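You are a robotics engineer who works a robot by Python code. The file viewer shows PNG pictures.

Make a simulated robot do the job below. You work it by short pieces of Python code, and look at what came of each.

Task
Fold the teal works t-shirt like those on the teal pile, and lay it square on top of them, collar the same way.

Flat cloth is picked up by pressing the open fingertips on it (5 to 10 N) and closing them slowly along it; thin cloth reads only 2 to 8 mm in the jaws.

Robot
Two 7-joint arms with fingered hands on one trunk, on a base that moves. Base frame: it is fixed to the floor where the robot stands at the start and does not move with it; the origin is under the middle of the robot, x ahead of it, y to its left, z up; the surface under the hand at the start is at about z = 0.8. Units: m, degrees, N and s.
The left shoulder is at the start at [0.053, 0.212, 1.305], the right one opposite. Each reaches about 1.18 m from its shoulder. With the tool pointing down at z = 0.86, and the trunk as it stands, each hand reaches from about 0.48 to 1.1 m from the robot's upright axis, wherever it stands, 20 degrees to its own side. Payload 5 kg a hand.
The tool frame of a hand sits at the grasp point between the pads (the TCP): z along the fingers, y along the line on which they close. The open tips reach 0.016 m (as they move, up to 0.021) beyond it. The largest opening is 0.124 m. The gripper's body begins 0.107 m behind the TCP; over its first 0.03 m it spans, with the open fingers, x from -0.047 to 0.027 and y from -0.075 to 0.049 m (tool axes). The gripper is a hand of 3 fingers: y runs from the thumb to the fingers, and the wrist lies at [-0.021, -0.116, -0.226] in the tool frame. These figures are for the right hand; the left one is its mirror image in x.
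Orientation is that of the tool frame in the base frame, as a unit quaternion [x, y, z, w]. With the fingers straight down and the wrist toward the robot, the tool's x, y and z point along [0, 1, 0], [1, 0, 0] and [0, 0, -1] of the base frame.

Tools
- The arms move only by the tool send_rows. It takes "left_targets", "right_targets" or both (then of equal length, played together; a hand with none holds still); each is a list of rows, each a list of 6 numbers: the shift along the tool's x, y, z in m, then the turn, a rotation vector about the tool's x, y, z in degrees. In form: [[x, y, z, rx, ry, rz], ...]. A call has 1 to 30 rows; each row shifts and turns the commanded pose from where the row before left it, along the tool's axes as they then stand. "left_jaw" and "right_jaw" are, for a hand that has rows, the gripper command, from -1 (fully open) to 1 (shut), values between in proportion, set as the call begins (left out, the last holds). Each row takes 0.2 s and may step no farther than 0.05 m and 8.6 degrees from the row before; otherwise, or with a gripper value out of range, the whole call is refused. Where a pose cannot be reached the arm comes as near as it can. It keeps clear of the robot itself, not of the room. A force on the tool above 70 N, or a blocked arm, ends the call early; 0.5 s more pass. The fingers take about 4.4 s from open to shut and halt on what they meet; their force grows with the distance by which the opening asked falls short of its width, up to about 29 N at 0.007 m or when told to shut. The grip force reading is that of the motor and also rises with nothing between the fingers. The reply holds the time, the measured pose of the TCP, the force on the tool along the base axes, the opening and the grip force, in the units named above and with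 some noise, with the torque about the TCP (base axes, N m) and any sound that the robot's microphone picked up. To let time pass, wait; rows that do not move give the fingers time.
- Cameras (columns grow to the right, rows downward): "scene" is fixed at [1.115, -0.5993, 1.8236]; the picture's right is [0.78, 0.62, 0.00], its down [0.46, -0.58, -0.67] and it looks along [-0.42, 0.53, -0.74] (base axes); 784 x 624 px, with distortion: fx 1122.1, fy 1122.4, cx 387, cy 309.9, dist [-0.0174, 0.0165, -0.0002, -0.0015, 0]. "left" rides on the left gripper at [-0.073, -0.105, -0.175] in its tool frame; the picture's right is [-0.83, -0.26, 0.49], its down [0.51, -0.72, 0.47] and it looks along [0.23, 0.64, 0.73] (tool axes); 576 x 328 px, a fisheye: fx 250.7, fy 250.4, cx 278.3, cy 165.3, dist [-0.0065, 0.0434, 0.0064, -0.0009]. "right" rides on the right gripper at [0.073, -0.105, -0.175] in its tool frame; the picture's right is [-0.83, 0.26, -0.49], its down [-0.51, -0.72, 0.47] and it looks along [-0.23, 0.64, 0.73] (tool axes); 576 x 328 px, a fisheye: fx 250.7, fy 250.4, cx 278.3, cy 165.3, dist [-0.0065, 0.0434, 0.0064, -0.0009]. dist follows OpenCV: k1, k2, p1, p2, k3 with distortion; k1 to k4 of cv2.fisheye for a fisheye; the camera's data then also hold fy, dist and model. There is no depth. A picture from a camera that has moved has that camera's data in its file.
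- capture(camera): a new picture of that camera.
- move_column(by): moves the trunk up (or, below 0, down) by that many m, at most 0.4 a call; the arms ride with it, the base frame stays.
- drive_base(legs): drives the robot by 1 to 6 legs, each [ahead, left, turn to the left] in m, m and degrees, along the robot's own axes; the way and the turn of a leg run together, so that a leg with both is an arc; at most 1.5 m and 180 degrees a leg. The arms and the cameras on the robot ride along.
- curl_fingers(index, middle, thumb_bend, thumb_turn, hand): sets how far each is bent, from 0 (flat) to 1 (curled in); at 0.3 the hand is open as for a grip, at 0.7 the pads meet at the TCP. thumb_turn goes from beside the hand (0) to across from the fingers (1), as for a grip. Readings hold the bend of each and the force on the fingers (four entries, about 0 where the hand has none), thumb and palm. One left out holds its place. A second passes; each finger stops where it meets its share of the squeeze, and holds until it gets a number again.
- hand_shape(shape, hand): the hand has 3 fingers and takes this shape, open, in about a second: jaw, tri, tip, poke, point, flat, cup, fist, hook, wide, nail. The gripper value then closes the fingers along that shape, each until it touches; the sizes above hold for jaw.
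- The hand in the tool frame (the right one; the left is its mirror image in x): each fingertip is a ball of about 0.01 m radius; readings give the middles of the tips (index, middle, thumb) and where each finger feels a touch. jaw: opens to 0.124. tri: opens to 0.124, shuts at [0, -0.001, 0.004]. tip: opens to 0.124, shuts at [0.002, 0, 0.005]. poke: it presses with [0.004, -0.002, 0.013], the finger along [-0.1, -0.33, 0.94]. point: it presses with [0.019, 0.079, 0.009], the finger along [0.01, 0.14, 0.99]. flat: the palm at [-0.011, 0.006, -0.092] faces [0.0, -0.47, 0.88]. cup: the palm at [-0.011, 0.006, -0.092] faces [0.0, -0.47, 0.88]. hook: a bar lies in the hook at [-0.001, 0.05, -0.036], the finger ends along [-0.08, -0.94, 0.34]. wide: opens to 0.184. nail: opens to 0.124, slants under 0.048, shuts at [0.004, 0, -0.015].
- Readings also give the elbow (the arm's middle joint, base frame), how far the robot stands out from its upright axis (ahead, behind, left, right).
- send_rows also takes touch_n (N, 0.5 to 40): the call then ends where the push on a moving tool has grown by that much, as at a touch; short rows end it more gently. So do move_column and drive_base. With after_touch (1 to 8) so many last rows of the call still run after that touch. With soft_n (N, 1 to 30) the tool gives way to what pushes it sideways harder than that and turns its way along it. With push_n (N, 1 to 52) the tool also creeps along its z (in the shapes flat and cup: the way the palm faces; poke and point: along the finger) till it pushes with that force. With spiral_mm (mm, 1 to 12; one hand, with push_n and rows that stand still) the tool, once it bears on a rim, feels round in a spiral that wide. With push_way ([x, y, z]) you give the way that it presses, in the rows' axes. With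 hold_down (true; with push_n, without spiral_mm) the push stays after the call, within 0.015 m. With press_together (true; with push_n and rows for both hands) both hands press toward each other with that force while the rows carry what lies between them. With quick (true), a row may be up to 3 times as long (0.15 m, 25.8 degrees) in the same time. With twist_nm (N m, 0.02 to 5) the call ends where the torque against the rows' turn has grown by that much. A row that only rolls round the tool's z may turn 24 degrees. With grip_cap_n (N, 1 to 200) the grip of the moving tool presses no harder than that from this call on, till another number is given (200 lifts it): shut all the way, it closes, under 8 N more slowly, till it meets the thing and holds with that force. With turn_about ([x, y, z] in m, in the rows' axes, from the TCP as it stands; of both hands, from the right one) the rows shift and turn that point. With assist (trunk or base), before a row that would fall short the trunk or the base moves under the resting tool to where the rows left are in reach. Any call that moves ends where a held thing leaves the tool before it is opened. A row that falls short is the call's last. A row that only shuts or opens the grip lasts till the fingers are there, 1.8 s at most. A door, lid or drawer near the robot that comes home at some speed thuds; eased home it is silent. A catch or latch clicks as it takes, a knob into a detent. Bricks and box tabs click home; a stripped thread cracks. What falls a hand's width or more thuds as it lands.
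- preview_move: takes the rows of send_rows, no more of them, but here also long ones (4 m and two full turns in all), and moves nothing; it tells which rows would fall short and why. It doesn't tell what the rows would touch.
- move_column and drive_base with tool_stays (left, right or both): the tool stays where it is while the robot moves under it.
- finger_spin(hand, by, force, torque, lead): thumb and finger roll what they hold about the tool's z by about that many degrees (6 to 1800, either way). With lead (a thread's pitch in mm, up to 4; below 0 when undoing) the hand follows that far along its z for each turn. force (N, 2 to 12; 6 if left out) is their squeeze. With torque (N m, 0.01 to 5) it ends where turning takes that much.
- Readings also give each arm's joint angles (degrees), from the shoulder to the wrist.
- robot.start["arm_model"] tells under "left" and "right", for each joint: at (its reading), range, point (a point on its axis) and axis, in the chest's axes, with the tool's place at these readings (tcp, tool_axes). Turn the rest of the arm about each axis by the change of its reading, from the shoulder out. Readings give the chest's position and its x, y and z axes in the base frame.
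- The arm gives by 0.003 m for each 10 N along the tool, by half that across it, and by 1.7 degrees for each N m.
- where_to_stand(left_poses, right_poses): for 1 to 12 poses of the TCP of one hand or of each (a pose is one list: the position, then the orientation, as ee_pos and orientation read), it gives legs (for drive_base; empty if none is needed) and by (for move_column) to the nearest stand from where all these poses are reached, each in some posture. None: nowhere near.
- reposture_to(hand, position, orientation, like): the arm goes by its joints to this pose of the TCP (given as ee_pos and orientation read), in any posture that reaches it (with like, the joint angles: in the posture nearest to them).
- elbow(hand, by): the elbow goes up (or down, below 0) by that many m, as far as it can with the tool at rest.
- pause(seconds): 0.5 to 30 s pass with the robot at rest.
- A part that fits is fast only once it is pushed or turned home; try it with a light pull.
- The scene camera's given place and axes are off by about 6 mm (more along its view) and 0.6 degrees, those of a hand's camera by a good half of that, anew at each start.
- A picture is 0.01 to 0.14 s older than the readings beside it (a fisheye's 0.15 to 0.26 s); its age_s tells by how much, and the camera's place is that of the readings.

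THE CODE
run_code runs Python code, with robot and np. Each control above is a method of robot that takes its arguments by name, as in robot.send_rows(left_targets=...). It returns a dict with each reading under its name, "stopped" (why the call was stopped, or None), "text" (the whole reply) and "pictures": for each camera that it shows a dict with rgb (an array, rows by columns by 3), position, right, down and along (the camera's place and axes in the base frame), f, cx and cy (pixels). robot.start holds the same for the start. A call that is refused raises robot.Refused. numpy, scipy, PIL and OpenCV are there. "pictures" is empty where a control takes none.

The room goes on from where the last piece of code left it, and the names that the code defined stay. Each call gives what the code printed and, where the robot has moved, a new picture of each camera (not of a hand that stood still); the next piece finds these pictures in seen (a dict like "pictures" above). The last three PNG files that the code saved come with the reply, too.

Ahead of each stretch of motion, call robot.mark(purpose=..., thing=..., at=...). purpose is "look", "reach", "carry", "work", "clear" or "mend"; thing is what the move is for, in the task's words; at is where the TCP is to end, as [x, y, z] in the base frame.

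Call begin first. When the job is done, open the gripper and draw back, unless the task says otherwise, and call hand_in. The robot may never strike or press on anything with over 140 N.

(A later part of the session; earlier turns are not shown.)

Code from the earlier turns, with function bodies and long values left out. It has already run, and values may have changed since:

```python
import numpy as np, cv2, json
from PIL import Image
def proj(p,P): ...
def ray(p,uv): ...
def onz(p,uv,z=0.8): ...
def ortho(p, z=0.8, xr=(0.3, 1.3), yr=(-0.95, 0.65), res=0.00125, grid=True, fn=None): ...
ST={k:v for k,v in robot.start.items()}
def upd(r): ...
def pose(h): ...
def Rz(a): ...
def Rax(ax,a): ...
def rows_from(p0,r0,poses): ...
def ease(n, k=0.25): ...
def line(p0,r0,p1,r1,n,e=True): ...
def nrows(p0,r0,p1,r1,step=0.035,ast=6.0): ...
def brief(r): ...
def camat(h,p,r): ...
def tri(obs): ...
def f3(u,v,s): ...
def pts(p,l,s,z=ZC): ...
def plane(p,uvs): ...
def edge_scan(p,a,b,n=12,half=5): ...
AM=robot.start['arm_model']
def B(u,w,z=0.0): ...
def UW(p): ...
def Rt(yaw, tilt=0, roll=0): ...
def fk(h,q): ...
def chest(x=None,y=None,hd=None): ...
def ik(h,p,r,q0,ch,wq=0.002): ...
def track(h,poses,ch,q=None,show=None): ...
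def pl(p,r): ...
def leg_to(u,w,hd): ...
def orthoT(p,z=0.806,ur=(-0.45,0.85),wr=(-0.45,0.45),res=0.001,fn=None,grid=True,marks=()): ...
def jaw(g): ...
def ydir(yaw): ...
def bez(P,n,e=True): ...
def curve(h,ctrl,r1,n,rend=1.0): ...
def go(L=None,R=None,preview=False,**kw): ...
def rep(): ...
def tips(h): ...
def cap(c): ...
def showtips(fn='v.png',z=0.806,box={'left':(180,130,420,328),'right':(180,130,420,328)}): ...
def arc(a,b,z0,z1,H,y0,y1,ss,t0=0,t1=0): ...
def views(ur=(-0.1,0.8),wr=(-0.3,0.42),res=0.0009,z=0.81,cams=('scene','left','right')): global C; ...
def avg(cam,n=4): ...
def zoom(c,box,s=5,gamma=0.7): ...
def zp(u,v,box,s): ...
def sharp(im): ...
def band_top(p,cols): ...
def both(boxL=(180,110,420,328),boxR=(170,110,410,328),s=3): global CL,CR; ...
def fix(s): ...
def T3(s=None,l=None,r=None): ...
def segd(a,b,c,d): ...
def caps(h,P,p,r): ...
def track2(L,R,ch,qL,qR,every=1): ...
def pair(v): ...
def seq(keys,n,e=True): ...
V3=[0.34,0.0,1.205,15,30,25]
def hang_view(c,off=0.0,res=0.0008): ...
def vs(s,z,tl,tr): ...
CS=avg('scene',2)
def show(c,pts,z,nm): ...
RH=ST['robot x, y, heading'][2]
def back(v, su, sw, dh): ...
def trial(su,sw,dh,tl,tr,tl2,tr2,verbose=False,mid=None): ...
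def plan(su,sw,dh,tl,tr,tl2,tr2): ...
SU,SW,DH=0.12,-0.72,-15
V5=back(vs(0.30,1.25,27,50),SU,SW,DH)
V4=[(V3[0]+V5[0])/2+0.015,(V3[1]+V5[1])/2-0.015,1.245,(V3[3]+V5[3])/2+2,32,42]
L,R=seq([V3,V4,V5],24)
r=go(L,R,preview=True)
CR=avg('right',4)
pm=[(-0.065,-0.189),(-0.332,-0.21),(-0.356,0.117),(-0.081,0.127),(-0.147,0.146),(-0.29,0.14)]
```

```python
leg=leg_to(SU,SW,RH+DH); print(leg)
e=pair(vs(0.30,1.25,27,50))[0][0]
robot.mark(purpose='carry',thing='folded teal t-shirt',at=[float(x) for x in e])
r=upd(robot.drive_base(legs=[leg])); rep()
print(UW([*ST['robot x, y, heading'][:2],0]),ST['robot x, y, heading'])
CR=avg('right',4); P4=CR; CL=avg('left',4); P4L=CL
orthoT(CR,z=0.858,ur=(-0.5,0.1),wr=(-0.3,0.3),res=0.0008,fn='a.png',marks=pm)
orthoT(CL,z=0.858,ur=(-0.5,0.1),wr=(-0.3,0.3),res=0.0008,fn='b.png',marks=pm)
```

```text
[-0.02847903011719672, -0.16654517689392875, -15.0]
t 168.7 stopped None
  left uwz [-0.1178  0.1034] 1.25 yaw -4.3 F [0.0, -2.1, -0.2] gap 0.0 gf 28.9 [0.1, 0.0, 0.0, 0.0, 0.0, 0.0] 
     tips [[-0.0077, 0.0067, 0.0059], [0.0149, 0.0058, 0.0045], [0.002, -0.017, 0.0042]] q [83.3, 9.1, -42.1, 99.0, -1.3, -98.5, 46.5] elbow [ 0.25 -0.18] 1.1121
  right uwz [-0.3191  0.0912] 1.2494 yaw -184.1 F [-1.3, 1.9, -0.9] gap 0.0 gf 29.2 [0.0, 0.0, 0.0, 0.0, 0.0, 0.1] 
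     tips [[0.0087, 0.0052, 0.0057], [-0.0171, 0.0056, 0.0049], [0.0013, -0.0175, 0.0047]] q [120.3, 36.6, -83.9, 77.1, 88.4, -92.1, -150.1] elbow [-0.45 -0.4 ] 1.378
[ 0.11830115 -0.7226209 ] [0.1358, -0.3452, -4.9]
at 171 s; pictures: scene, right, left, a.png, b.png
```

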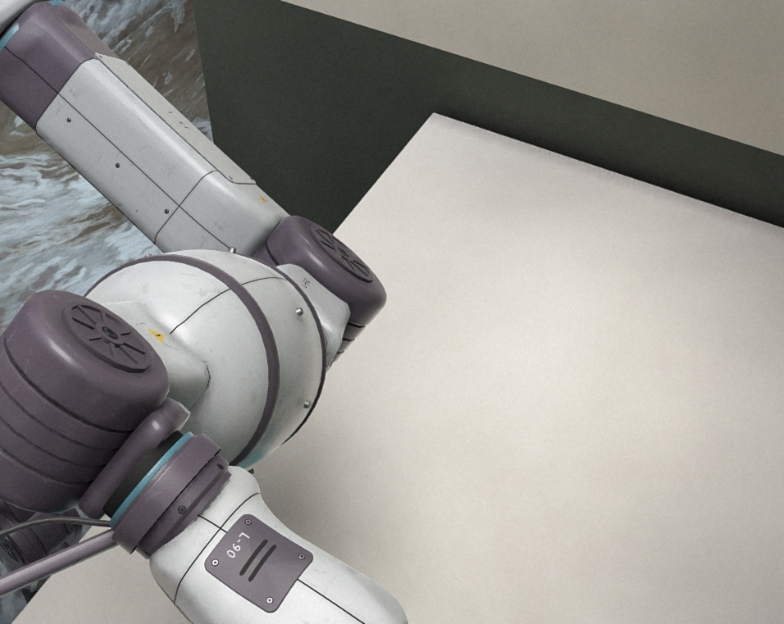

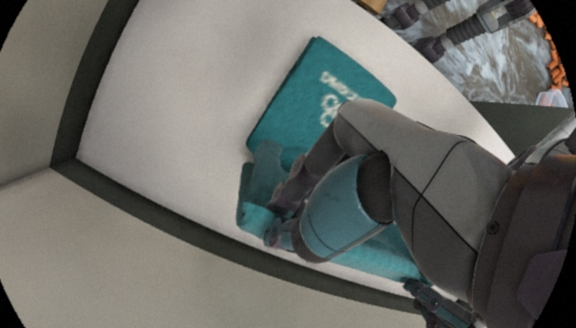

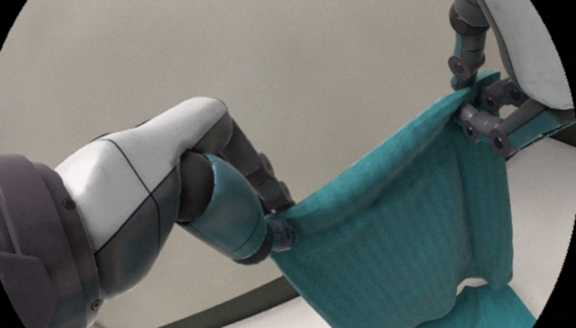

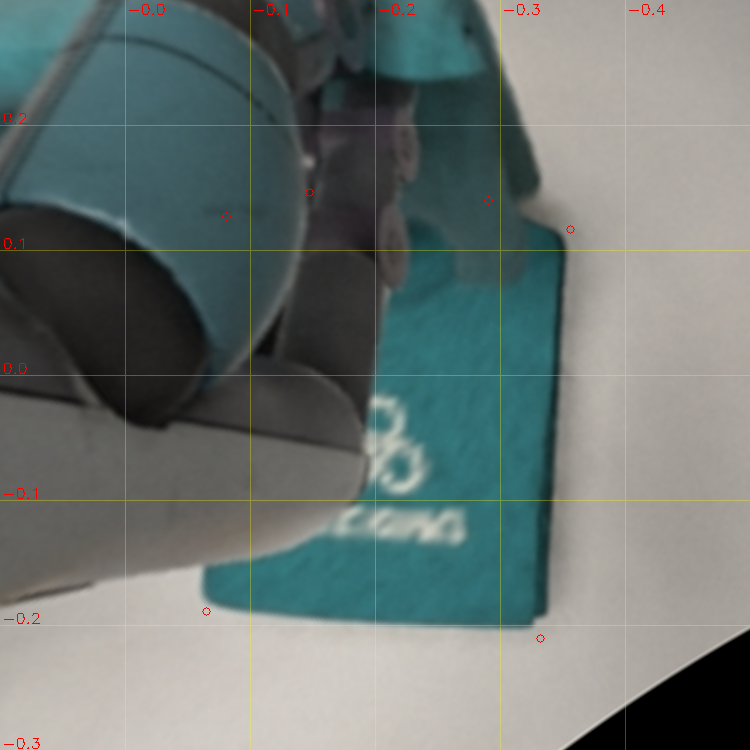

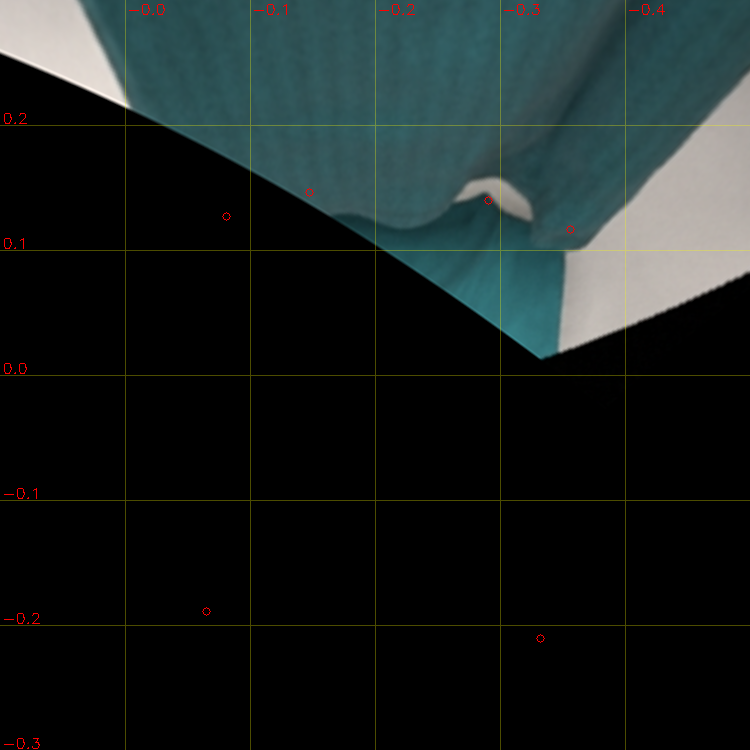

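```python
pl3=np.array([0.9009,0.0404,1.2042]); pr3=np.array([0.7192,-0.044,1.2046]); mid=(pl3+pr3)/2; d=(pl3-pr3); d/=np.linalg.norm(d); nrm=np.cross(d,[0,0,1.]); 
print(d,nrm)
def hv(c,off_top,off_bot,fn):
    res=0.0006; a=np.arange(-0.2,0.2,res); z=np.arange(0.08,-0.40,-res); Z,A=np.meshgrid(z,a,indexing='ij')
    off=off_top+(off_bot-off_top)*np.clip(-Z/0.335,0,1)
    P=mid+A[...,None]*d+Z[...,None]*np.array([0,0,1.])+off[...,None]*nrm
    uv=proj(c,P).astype(np.float32); im=cv2.remap(np.ascontiguousarray(c['rgb']),uv[...,0],uv[...,1],cv2.INTER_CUBIC)
    im=(255*(im/255.)**0.7).astype(np.uint8)
    for x in(-0.135,-0.1,0,0.1,0.135): cv2.line(im,(int((x+0.2)/res),0),(int((x+0.2)/res),im.shape[0]),(255,255,0),1)
    for zz in(0,-0.1,-0.2,-0.3,-0.335): cv2.line(im,(0,int((0.08-zz)/res)),(im.shape[1],int((0.08-zz)/res)),(255,255,0),1)
    return im
cs=fix(CS)
Image.fromarray(np.hstack([hv(cs,0.005,0.03,None),hv(cs,0.0,0.0,None)])).save('a.png')
```

```text
[ 0.90693225  0.42127178 -0.00199655] [ 0.42127178 -0.90693225  0.        ]
at 171 s; pictures: a.png
```

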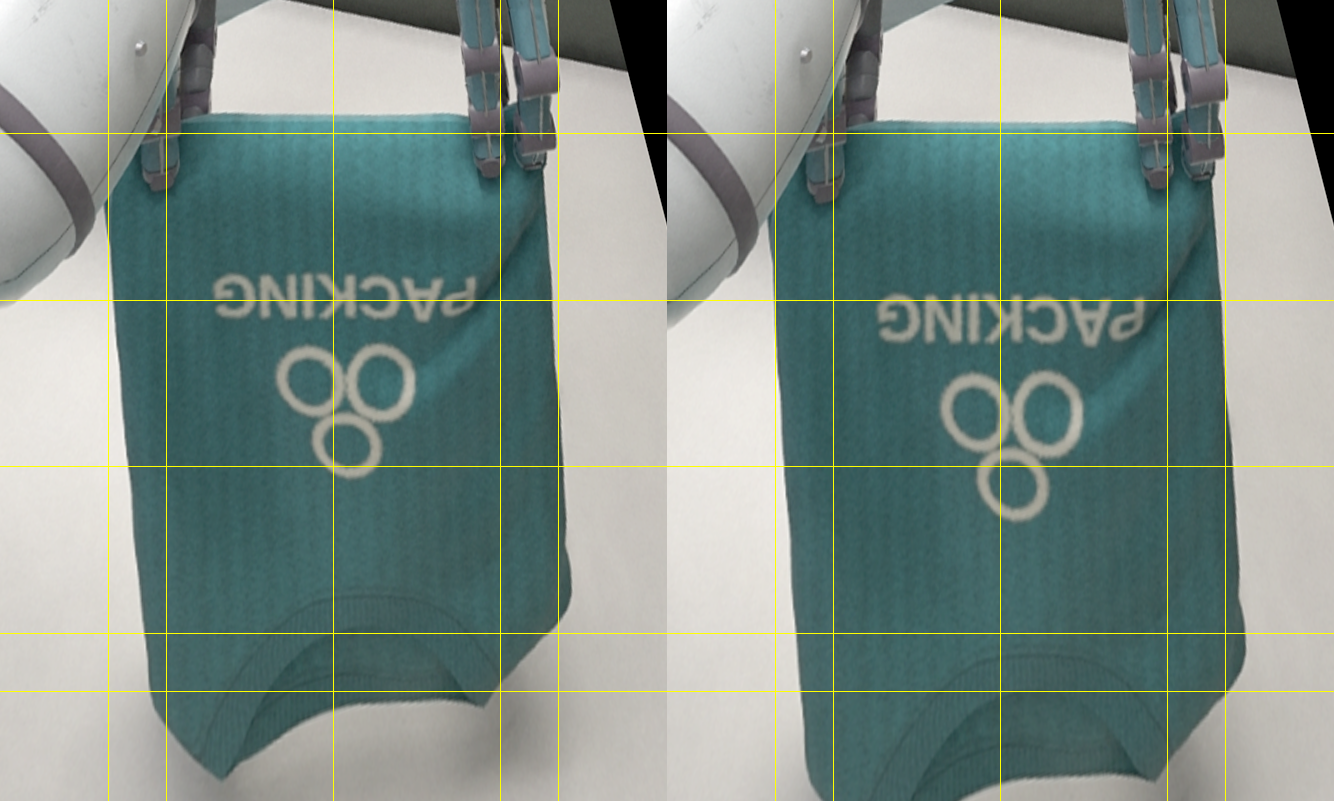

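```python
PN0=np.array([-0.195,-0.197]); PA0=-3.2
PN=PN0+[0.001,0]; PA=-5.0; PD=ydir(PA)
def cur(tl,tr):
    a,b=UW(pose('left')[0]),UW(pose('right')[0]); c=(a+b)/2; d=a-b
    return [c[0],c[1],(pose('left')[0][2]+pose('right')[0][2])/2,np.degrees(np.arctan2(d[0],d[1])),tl,tr]
v0=cur(27,50); print(np.round(v0,3))
K=[v0,vs(0.375,1.225,27,50),vs(0.39,1.16,27,50),vs(0.32,1.125,27,51),vs(0.18,1.0,31,53),vs(0.055,0.903,37,55)]
L,R=seq(K,28)
r=go(L,R,preview=True)
qL,qR=track2(L,R,chest(),np.array(ST['left_joint angles']),np.array(ST['right_joint angles']),every=3)
```

```text
[-0.218  0.097  1.25  86.534 27.    50.   ]
left_targets 28 max step 0.031 0.9
right_targets 28 max step 0.031 0.6
every row is in reach
left fingertips at the last pose, as now bent (base frame): [[0.763, -0.464, 0.902], [0.761, -0.441, 0.903], [0.743, -0.456, 0.89]]
right fingertips at the last pose, as now bent (base frame): [[0.775, -0.666, 0.896], [0.771, -0.64, 0.896], [0.786, -0.658, 0.915]]
0 L e0.000 [ 84.   9. -42.  98.  -1. -98.  47.] [ 0.24 -0.18] 1.11 | R e0.000 [ 120.   36.  -84.   76.   88.  -92. -151.] [-0.45 -0.4 ] 1.38 | clr 0.076 ('cam', 'hand')
3 L e0.000 [ 85.   9. -41.  91.  -0. -92.  46.] [ 0.24 -0.18] 1.12 | R e0.000 [ 120.   31.  -85.   66.   88.  -91. -155.] [-0.42 -0.37] 1.38 | clr 0.076 ('cam', 'hand')
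6 L e0.000 [ 83.   9. -42.  85.  -1. -85.  47.] [ 0.24 -0.18] 1.11 | R e0.000 [ 117.   27.  -85.   58.   86.  -87. -158.] [-0.39 -0.35] 1.36 | clr 0.076 ('cam', 'hand')
9 L e0.000 [ 78.  10. -44.  89.  -3. -84.  49.] [ 0.26 -0.2 ] 1.07 | R e0.000 [ 114.   31.  -86.   66.   85.  -84. -155.] [-0.42 -0.36] 1.33 | clr 0.076 ('cam', 'hand')
12 L e0.000 [ 72.  12. -46. 100.  -7. -89.  52.] [ 0.28 -0.22] 1.03 | R e0.000 [ 111.   40.  -87.   84.   82.  -81. -146.] [-0.47 -0.42] 1.31 | clr 0.075 ('cam', 'hand')
15 L e0.000 [ 65.  14. -49. 107. -13. -90.  56.] [ 0.3  -0.25] 0.99 | R e0.000 [ 108.   46.  -89.   95.   78.  -78. -140.] [-0.5  -0.46] 1.29 | clr 0.076 ('cam', 'hand')
18 L e0.000 [ 59.  16. -54. 112. -20. -91.  60.] [ 0.33 -0.29] 0.95 | R e0.000 [ 104.   51.  -91.  104.   73.  -74. -135.] [-0.52 -0.5 ] 1.27 | clr 0.078 ('cam', 'hand')
21 L e0.000 [ 53.  17. -59. 116. -28. -91.  65.] [ 0.35 -0.33] 0.92 | R e0.000 [ 100.   56.  -93.  112.   67.  -71. -130.] [-0.54 -0.54] 1.25 | clr 0.080 ('cam', 'hand')
24 L e0.000 [ 49.  18. -64. 118. -36. -91.  69.] [ 0.36 -0.36] 0.9 | R e0.000 [  97.   60.  -95.  118.   61.  -68. -126.] [-0.55 -0.57] 1.24 | clr 0.082 ('cam', 'hand')
27 L e0.000 [ 47.  18. -66. 118. -40. -92.  70.] [ 0.37 -0.37] 0.9 | R e0.000 [  95.   62.  -96.  121.   58.  -67. -124.] [-0.55 -0.59] 1.23 | clr 0.084 ('cam', 'hand')
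at 171 s; pictures: scene
```

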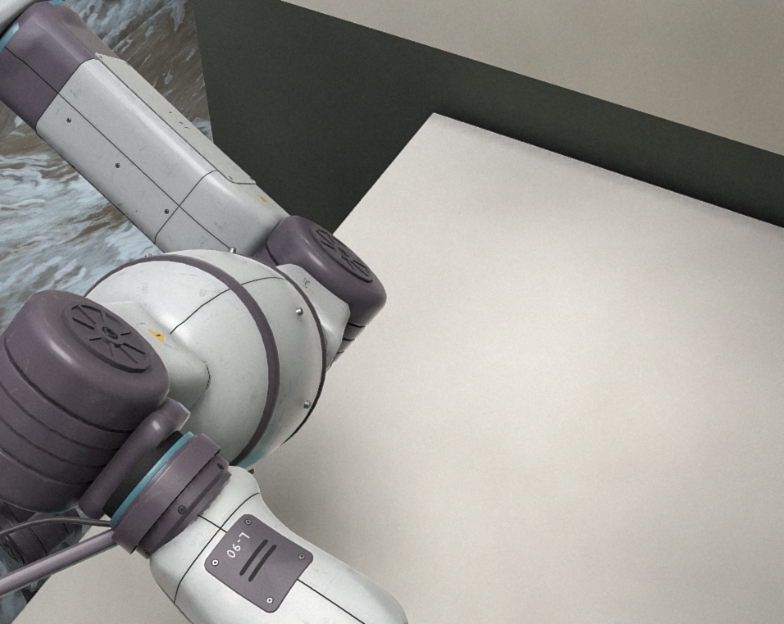

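```python
K=[v0,vs(0.375,1.225,27,50),vs(0.39,1.16,27,50),vs(0.32,1.125,27,51),vs(0.17,0.995,30,53)]
L,R=seq(K,22)
robot.mark(purpose='carry',thing='folded teal t-shirt onto the teal pile',at=[float(x) for x in pair(vs(0.012,0.884,37,55))[0][0]])
go(L,R)
CR=avg('right',3); CL=avg('left',3); P5=CR; P5L=CL
pm=[(-0.061,-0.186),(-0.327,-0.203),(-0.35,0.113),(-0.077,0.133),(-0.142,0.158),(-0.285,0.15)]
Image.fromarray(np.hstack([orthoT(CL,z=0.862,ur=(-0.5,0.1),wr=(-0.3,0.3),res=0.0009,marks=pm),orthoT(CR,z=0.862,ur=(-0.5,0.1),wr=(-0.3,0.3),res=0.0009,marks=pm)])).save('a.png')
Image.fromarray(zoom(CL,(0,0,576,328),2)).save('b.png')
Image.fromarray(zoom(CR,(0,0,576,328),2)).save('c.png')
```

```text
t 175.5 stopped None
  left uwz [-0.1076 -0.0185] 0.9957 yaw -5.2 F [0.3, -1.7, 0.1] gap 0.0 gf 28.8 [0.0, 0.0, 0.0, 0.1, 0.1, 0.1] 
     tips [[-0.0077, 0.0067, 0.0059], [0.0149, 0.0058, 0.0045], [0.002, -0.017, 0.0042]] q [58.2, 15.5, -54.2, 113.1, -19.9, -91.6, 59.9] elbow [ 0.33 -0.3 ] 0.948
  right uwz [-0.3082 -0.0354] 0.9957 yaw -184.6 F [-0.7, 1.9, -0.5] gap 0.0 gf 29.0 [0.1, 0.0, 0.0, 0.0, 0.0, 0.0] 
     tips [[0.0087, 0.0052, 0.0057], [-0.0162, 0.0051, 0.005], [0.0018, -0.0182, 0.0052]] q [102.9, 52.4, -90.2, 105.9, 72.3, -74.0, -134.2] elbow [-0.52 -0.51] 1.263
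at 178 s; pictures: scene, right, left, a.png, b.png, c.png
```

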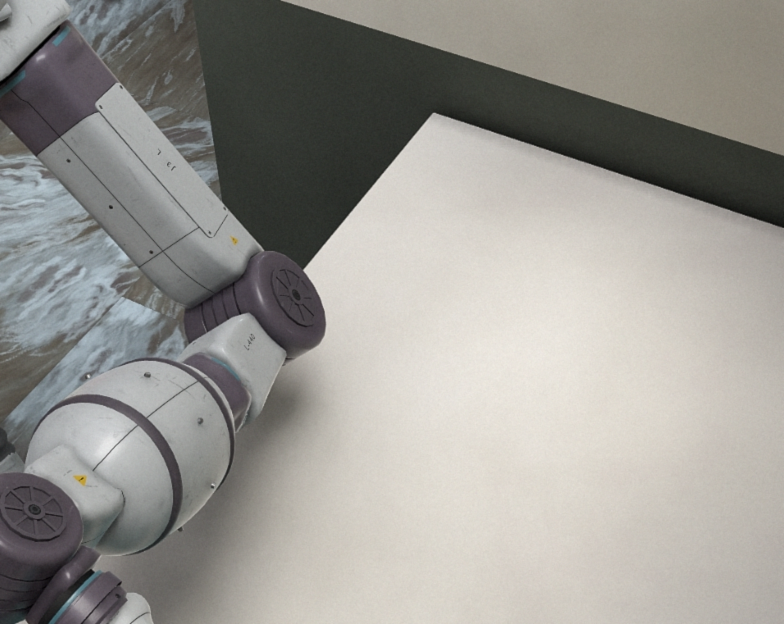

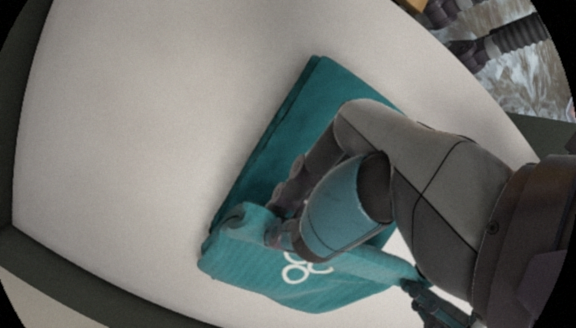

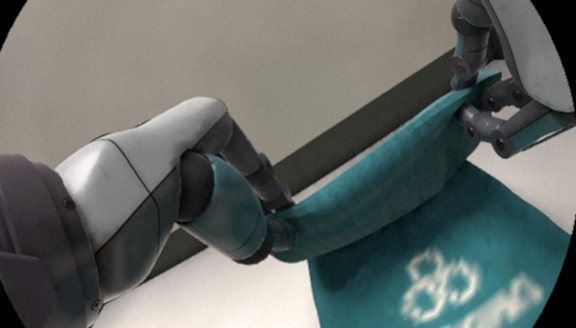

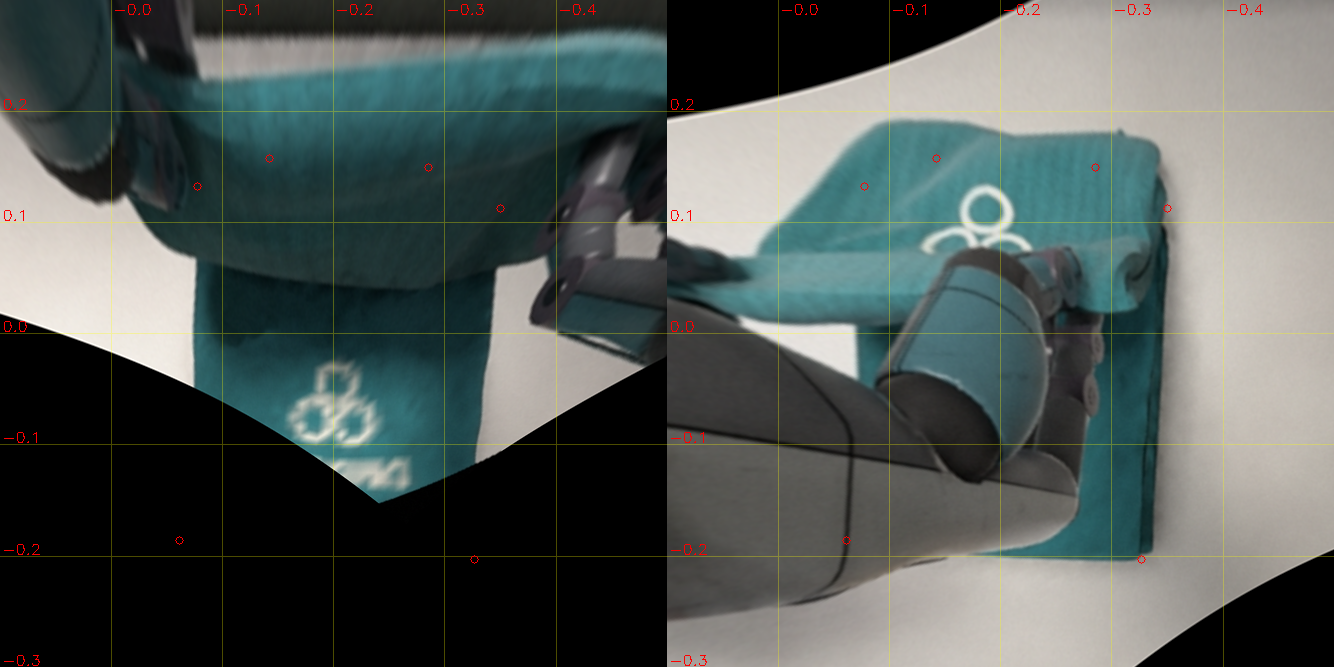

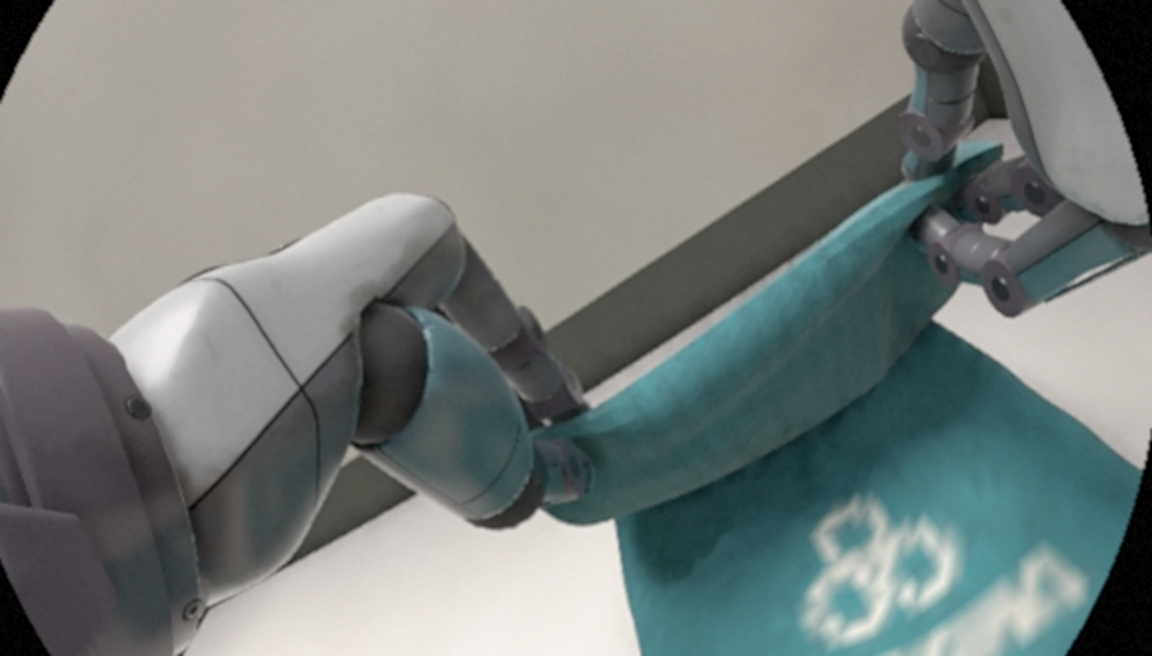

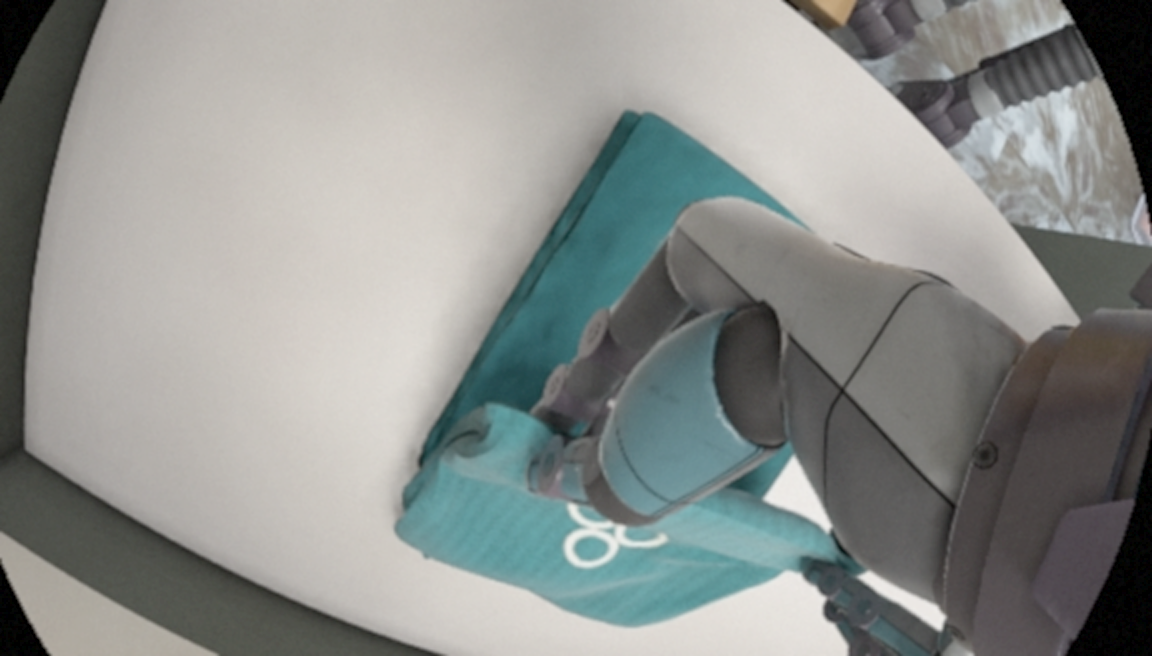

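```python
K=[vs(0.17,0.995,30,53),vs(0.10,0.935,33,54),vs(0.042,0.898,36,55)]
L,R=seq(K,12)
qL,qR=track2(L,R,chest(),np.array(ST['left_joint angles']),np.array(ST['right_joint angles']),every=4)
go(L,R)
def look(z=0.868,ur=(-0.45,0.05),wr=(-0.28,0.25),res=0.00075):
    global CL,CR
    CR=avg('right',3); CL=avg('left',3)
    Image.fromarray(np.hstack([orthoT(CL,z=z,ur=ur,wr=wr,res=res,marks=pm),orthoT(CR,z=z,ur=ur,wr=wr,res=res,marks=pm)])).save('a.png')
    Image.fromarray(zoom(CL,(0,0,576,328),2)).save('b.png')
    Image.fromarray(zoom(CR,(0,0,576,328),2)).save('c.png')
look(); P6=CR; P6L=CL
```

```text
0 L e0.000 [ 58.  15. -55. 113. -21. -92.  60.] [ 0.33 -0.3 ] 0.95 | R e0.000 [ 103.   53.  -90.  106.   72.  -74. -134.] [-0.53 -0.51] 1.26 | clr 0.076 ('cam', 'hand')
4 L e0.000 [ 53.  17. -59. 116. -27. -92.  64.] [ 0.35 -0.33] 0.92 | R e0.000 [  99.   57.  -92.  113.   67.  -71. -130.] [-0.54 -0.54] 1.25 | clr 0.078 ('cam', 'hand')
8 L e0.000 [ 48.  18. -64. 118. -36. -92.  68.] [ 0.36 -0.36] 0.9 | R e0.000 [  96.   61.  -94.  119.   61.  -68. -126.] [-0.55 -0.58] 1.24 | clr 0.081 ('cam', 'hand')
11 L e0.000 [ 46.  18. -67. 119. -40. -92.  70.] [ 0.37 -0.38] 0.89 | R e0.000 [  94.   63.  -95.  122.   57.  -67. -123.] [-0.56 -0.6 ] 1.23 | clr 0.082 ('cam', 'hand')
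t 184.2 stopped None
  left uwz [-0.0985 -0.1464] 0.8971 yaw -5.0 F [1.1, -1.6, 0.4] gap 0.0 gf 29.0 [0.0, 0.0, 0.1, 0.0, 0.1, 0.0] 
     tips [[-0.0077, 0.0067, 0.0059], [0.0146, 0.0066, 0.006], [0.002, -0.017, 0.0042]] q [46.1, 18.1, -67.0, 118.9, -40.1, -92.5, 70.2] elbow [ 0.37 -0.38] 0.892
  right uwz [-0.2974 -0.1647] 0.898 yaw -185.1 F [-0.5, 1.3, -0.1] gap 0.0 gf 28.7 [0.0, 0.1, 0.0, 0.0, 0.0, 0.0] 
     tips [[0.0087, 0.0052, 0.0057], [-0.0162, 0.0051, 0.005], [0.0034, -0.0176, 0.0053]] q [93.6, 62.9, -95.2, 122.4, 56.8, -66.5, -123.3] elbow [-0.56 -0.6 ] 1.2292
at 187 s; pictures: scene, right, left, a.png, b.png, c.png
```

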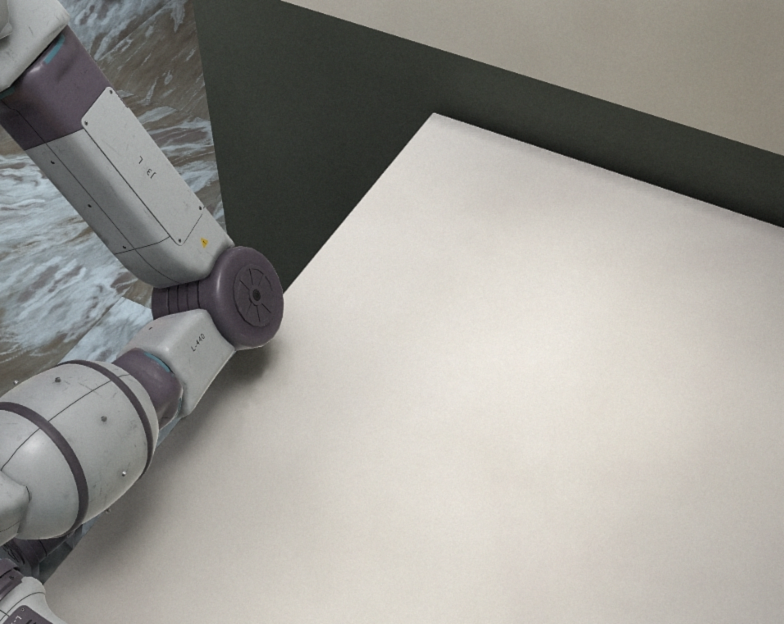

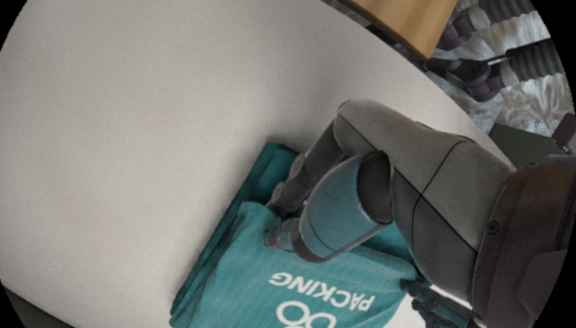

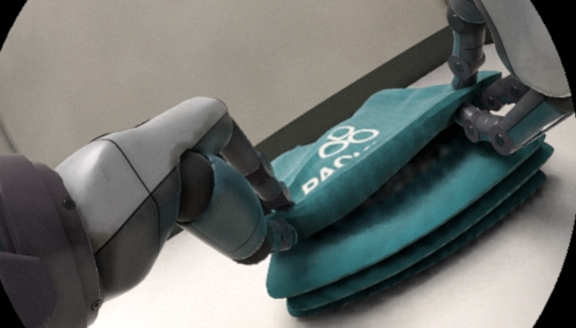

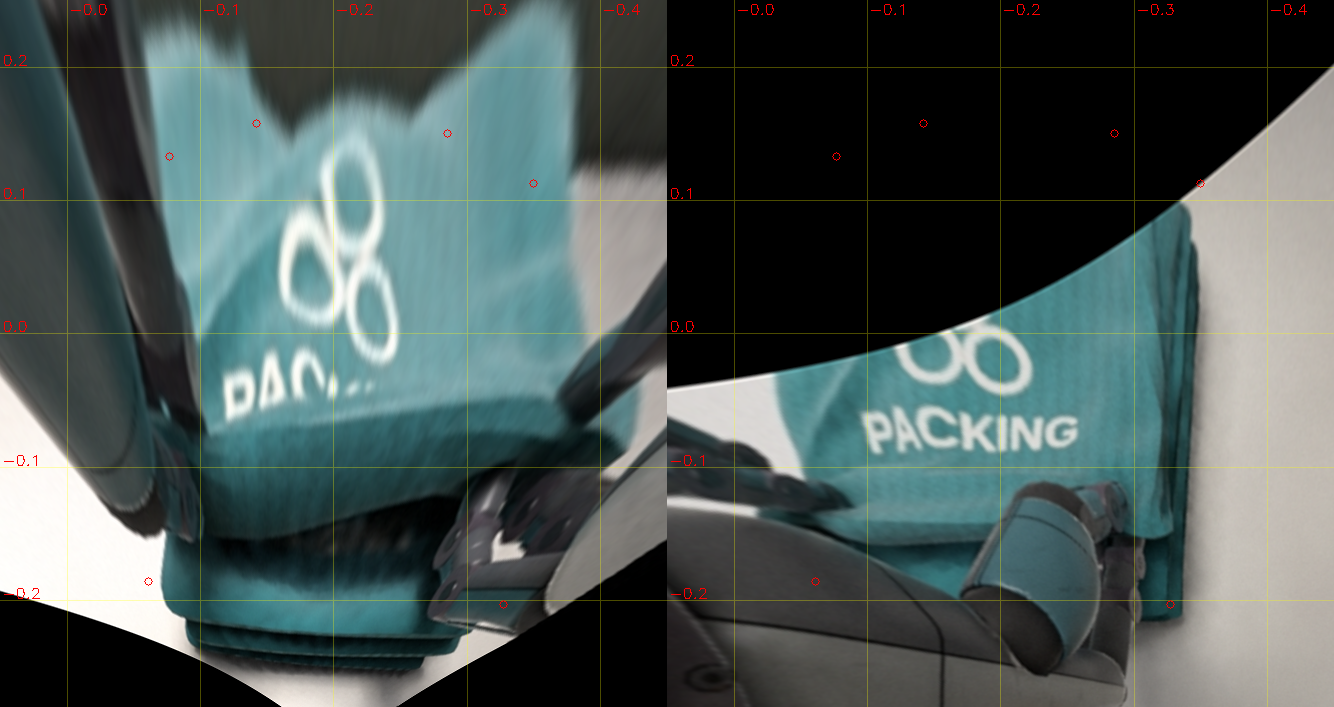

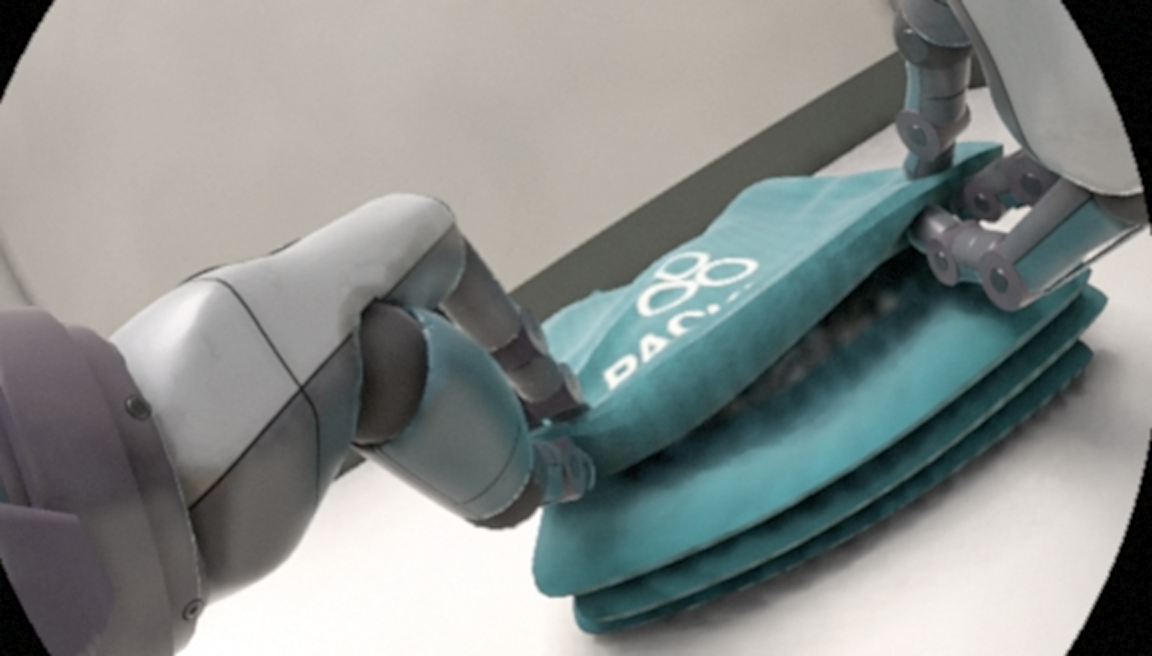

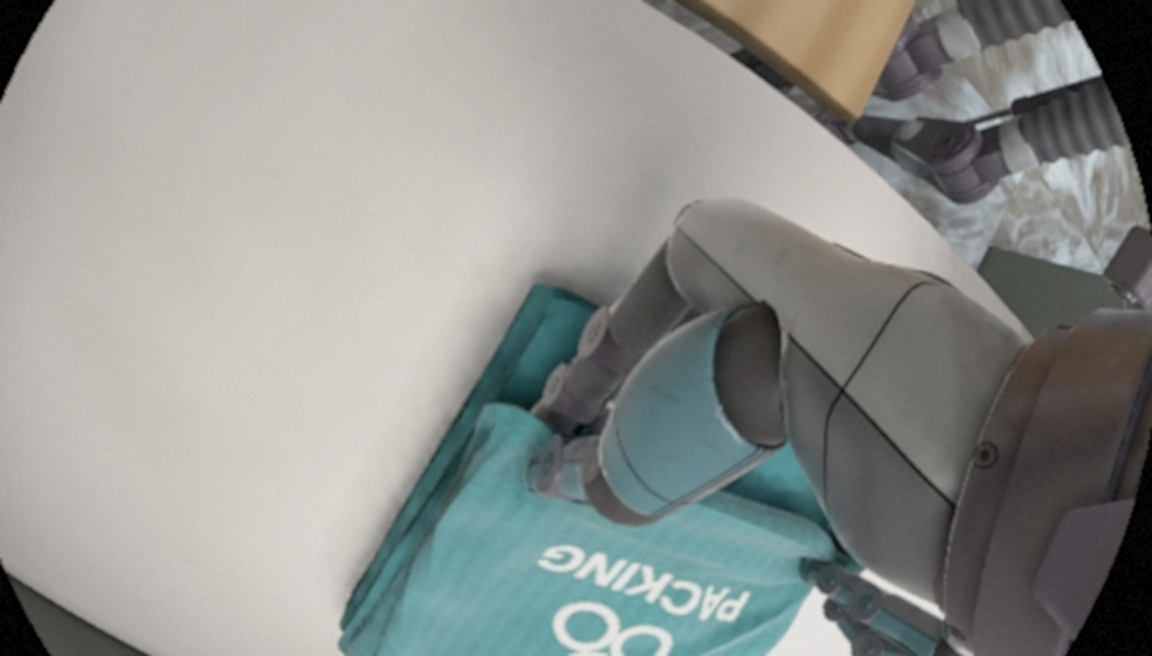

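```python
def h2(p): return (p[0]/2-0.25,p[1]/2-0.25)
for nm,obs in {'NR top':[(P6L,h2((1089,275))),(P6,h2((552,288))),(P5,h2((645,113)))],
               'NR top b':[(P6L,h2((1089,275))),(P6,h2((552,288)))],
               'NR mid':[(P6L,h2((1106,296))),(P6,h2((535,285))),(P5,h2((627,112)))],
               'NL top':[(P6L,h2((540,588))),(P4,(395.5,100))]}.items():
    X,e=tri(obs); print(nm,UW(X).round(4),X[2].round(4),e)
for z in(0.84,0.85,0.858):
    print(z,[tuple(UW(p).round(3).tolist()) for p in onz(P6L,[h2(p) for p in[(540,588),(565,596),(700,560),(850,480),(1000,365),(1089,280)]],z)])
# elbow cylinder clearance
def elbow_clear(q,rad=0.052,hl=0.07):
    m=AM['left']; Rm=np.eye(3)
    for i in range(3):
        a=np.array(m['axis'][i]);a=a/np.linalg.norm(a); Rm=Rm@cv2.Rodrigues(a*np.radians(q[i]-m['at'][i]))[0]
    cp,CA=chest(); ax=CA@Rm@np.array(m['axis'][3]); _,_,P=fk('left',q); c=CA@P[3]+cp; wr=CA@P[5]+cp
    e1=np.cross(ax,[0,0,1.]);e1/=np.linalg.norm(e1); e2=np.cross(ax,e1)
    pts=np.array([c+t*ax+rad*(np.cos(a)*e1+np.sin(a)*e2) for t in np.linspace(-hl,hl,9) for a in np.linspace(0,6.28,40)])
    w=np.array([UW(p)[1] for p in pts]); d=np.hypot(np.maximum(-0.365-w,0),np.maximum(pts[:,2]-0.803,0))
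    return d.min(),pts,c,wr
q=np.array(ST['left_joint angles']); d,pts,c,wr=elbow_clear(q); print('clear',d,UW(c),c[2],UW(wr),wr[2])
S=fix(avg('scene',2)); im=S['rgb'].copy()
for p in proj(S,pts): cv2.circle(im,(int(p[0]),int(p[1])),1,(255,0,0),-1)
Image.fromarray(im).save('a.png')
for v in(vs(0.012,0.878,38,55),vs(0.012,0.878,32,55),vs(-0.05,0.89,38,55)):
    qq,_,_,_=ik('left',*pair(v)[0],q,chest()); print(v[2:],elbow_clear(qq)[0],UW(elbow_clear(qq)[2]),elbow_clear(qq)[2][2])
Image.fromarray(zoom(P6L,(250,60,576,328),4)).save('b.png')
Image.fromarray(zoom(P6,(160,120,440,328),4)).save('c.png')
```

```text
NR top [-0.3233 -0.2065] 0.8489 [array([0.3, 1.5]), array([-0.3,  3.1]), array([-0.1, -2. ])]
NR top b [-0.3239 -0.2081] 0.8501 [array([2.1, 0.3]), array([0.1, 1.8])]
NR mid [-0.3315 -0.2038] 0.8338 [array([-3. ,  0.8]), array([-0.8, -0.4]), array([ 0.3, -1.4])]
NL top [-0.0616 -0.1799] 0.8504 [array([-0.4,  0. ]), array([-0.2, -0.1])]
0.84 [(-0.054, -0.167), (-0.068, -0.18), (-0.129, -0.196), (-0.192, -0.201), (-0.269, -0.201), (-0.334, -0.198)]
0.85 [(-0.062, -0.18), (-0.074, -0.191), (-0.131, -0.207), (-0.189, -0.211), (-0.261, -0.211), (-0.32, -0.208)]
0.858 [(-0.068, -0.19), (-0.079, -0.201), (-0.132, -0.215), (-0.187, -0.219), (-0.254, -0.219), (-0.31, -0.216)]
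clear 0.03147233206858239 [ 0.36886619 -0.37864284] 0.8919963955542511 [-0.0575489  -0.37018775] 1.0118536310078965
[0.878, 85.0, 38, 55] 0.034862301935959336 [ 0.37742394 -0.39713146] 0.8832325170082951
[0.878, 85.0, 32, 55] 0.03336584279497571 [ 0.3701973  -0.39513128] 0.8831827581238958
[0.89, 85.0, 38, 55] 0.03373533213584112 [ 0.37420835 -0.42113648] 0.8711991613003041
at 191 s; pictures: a.png, b.png, c.png
```

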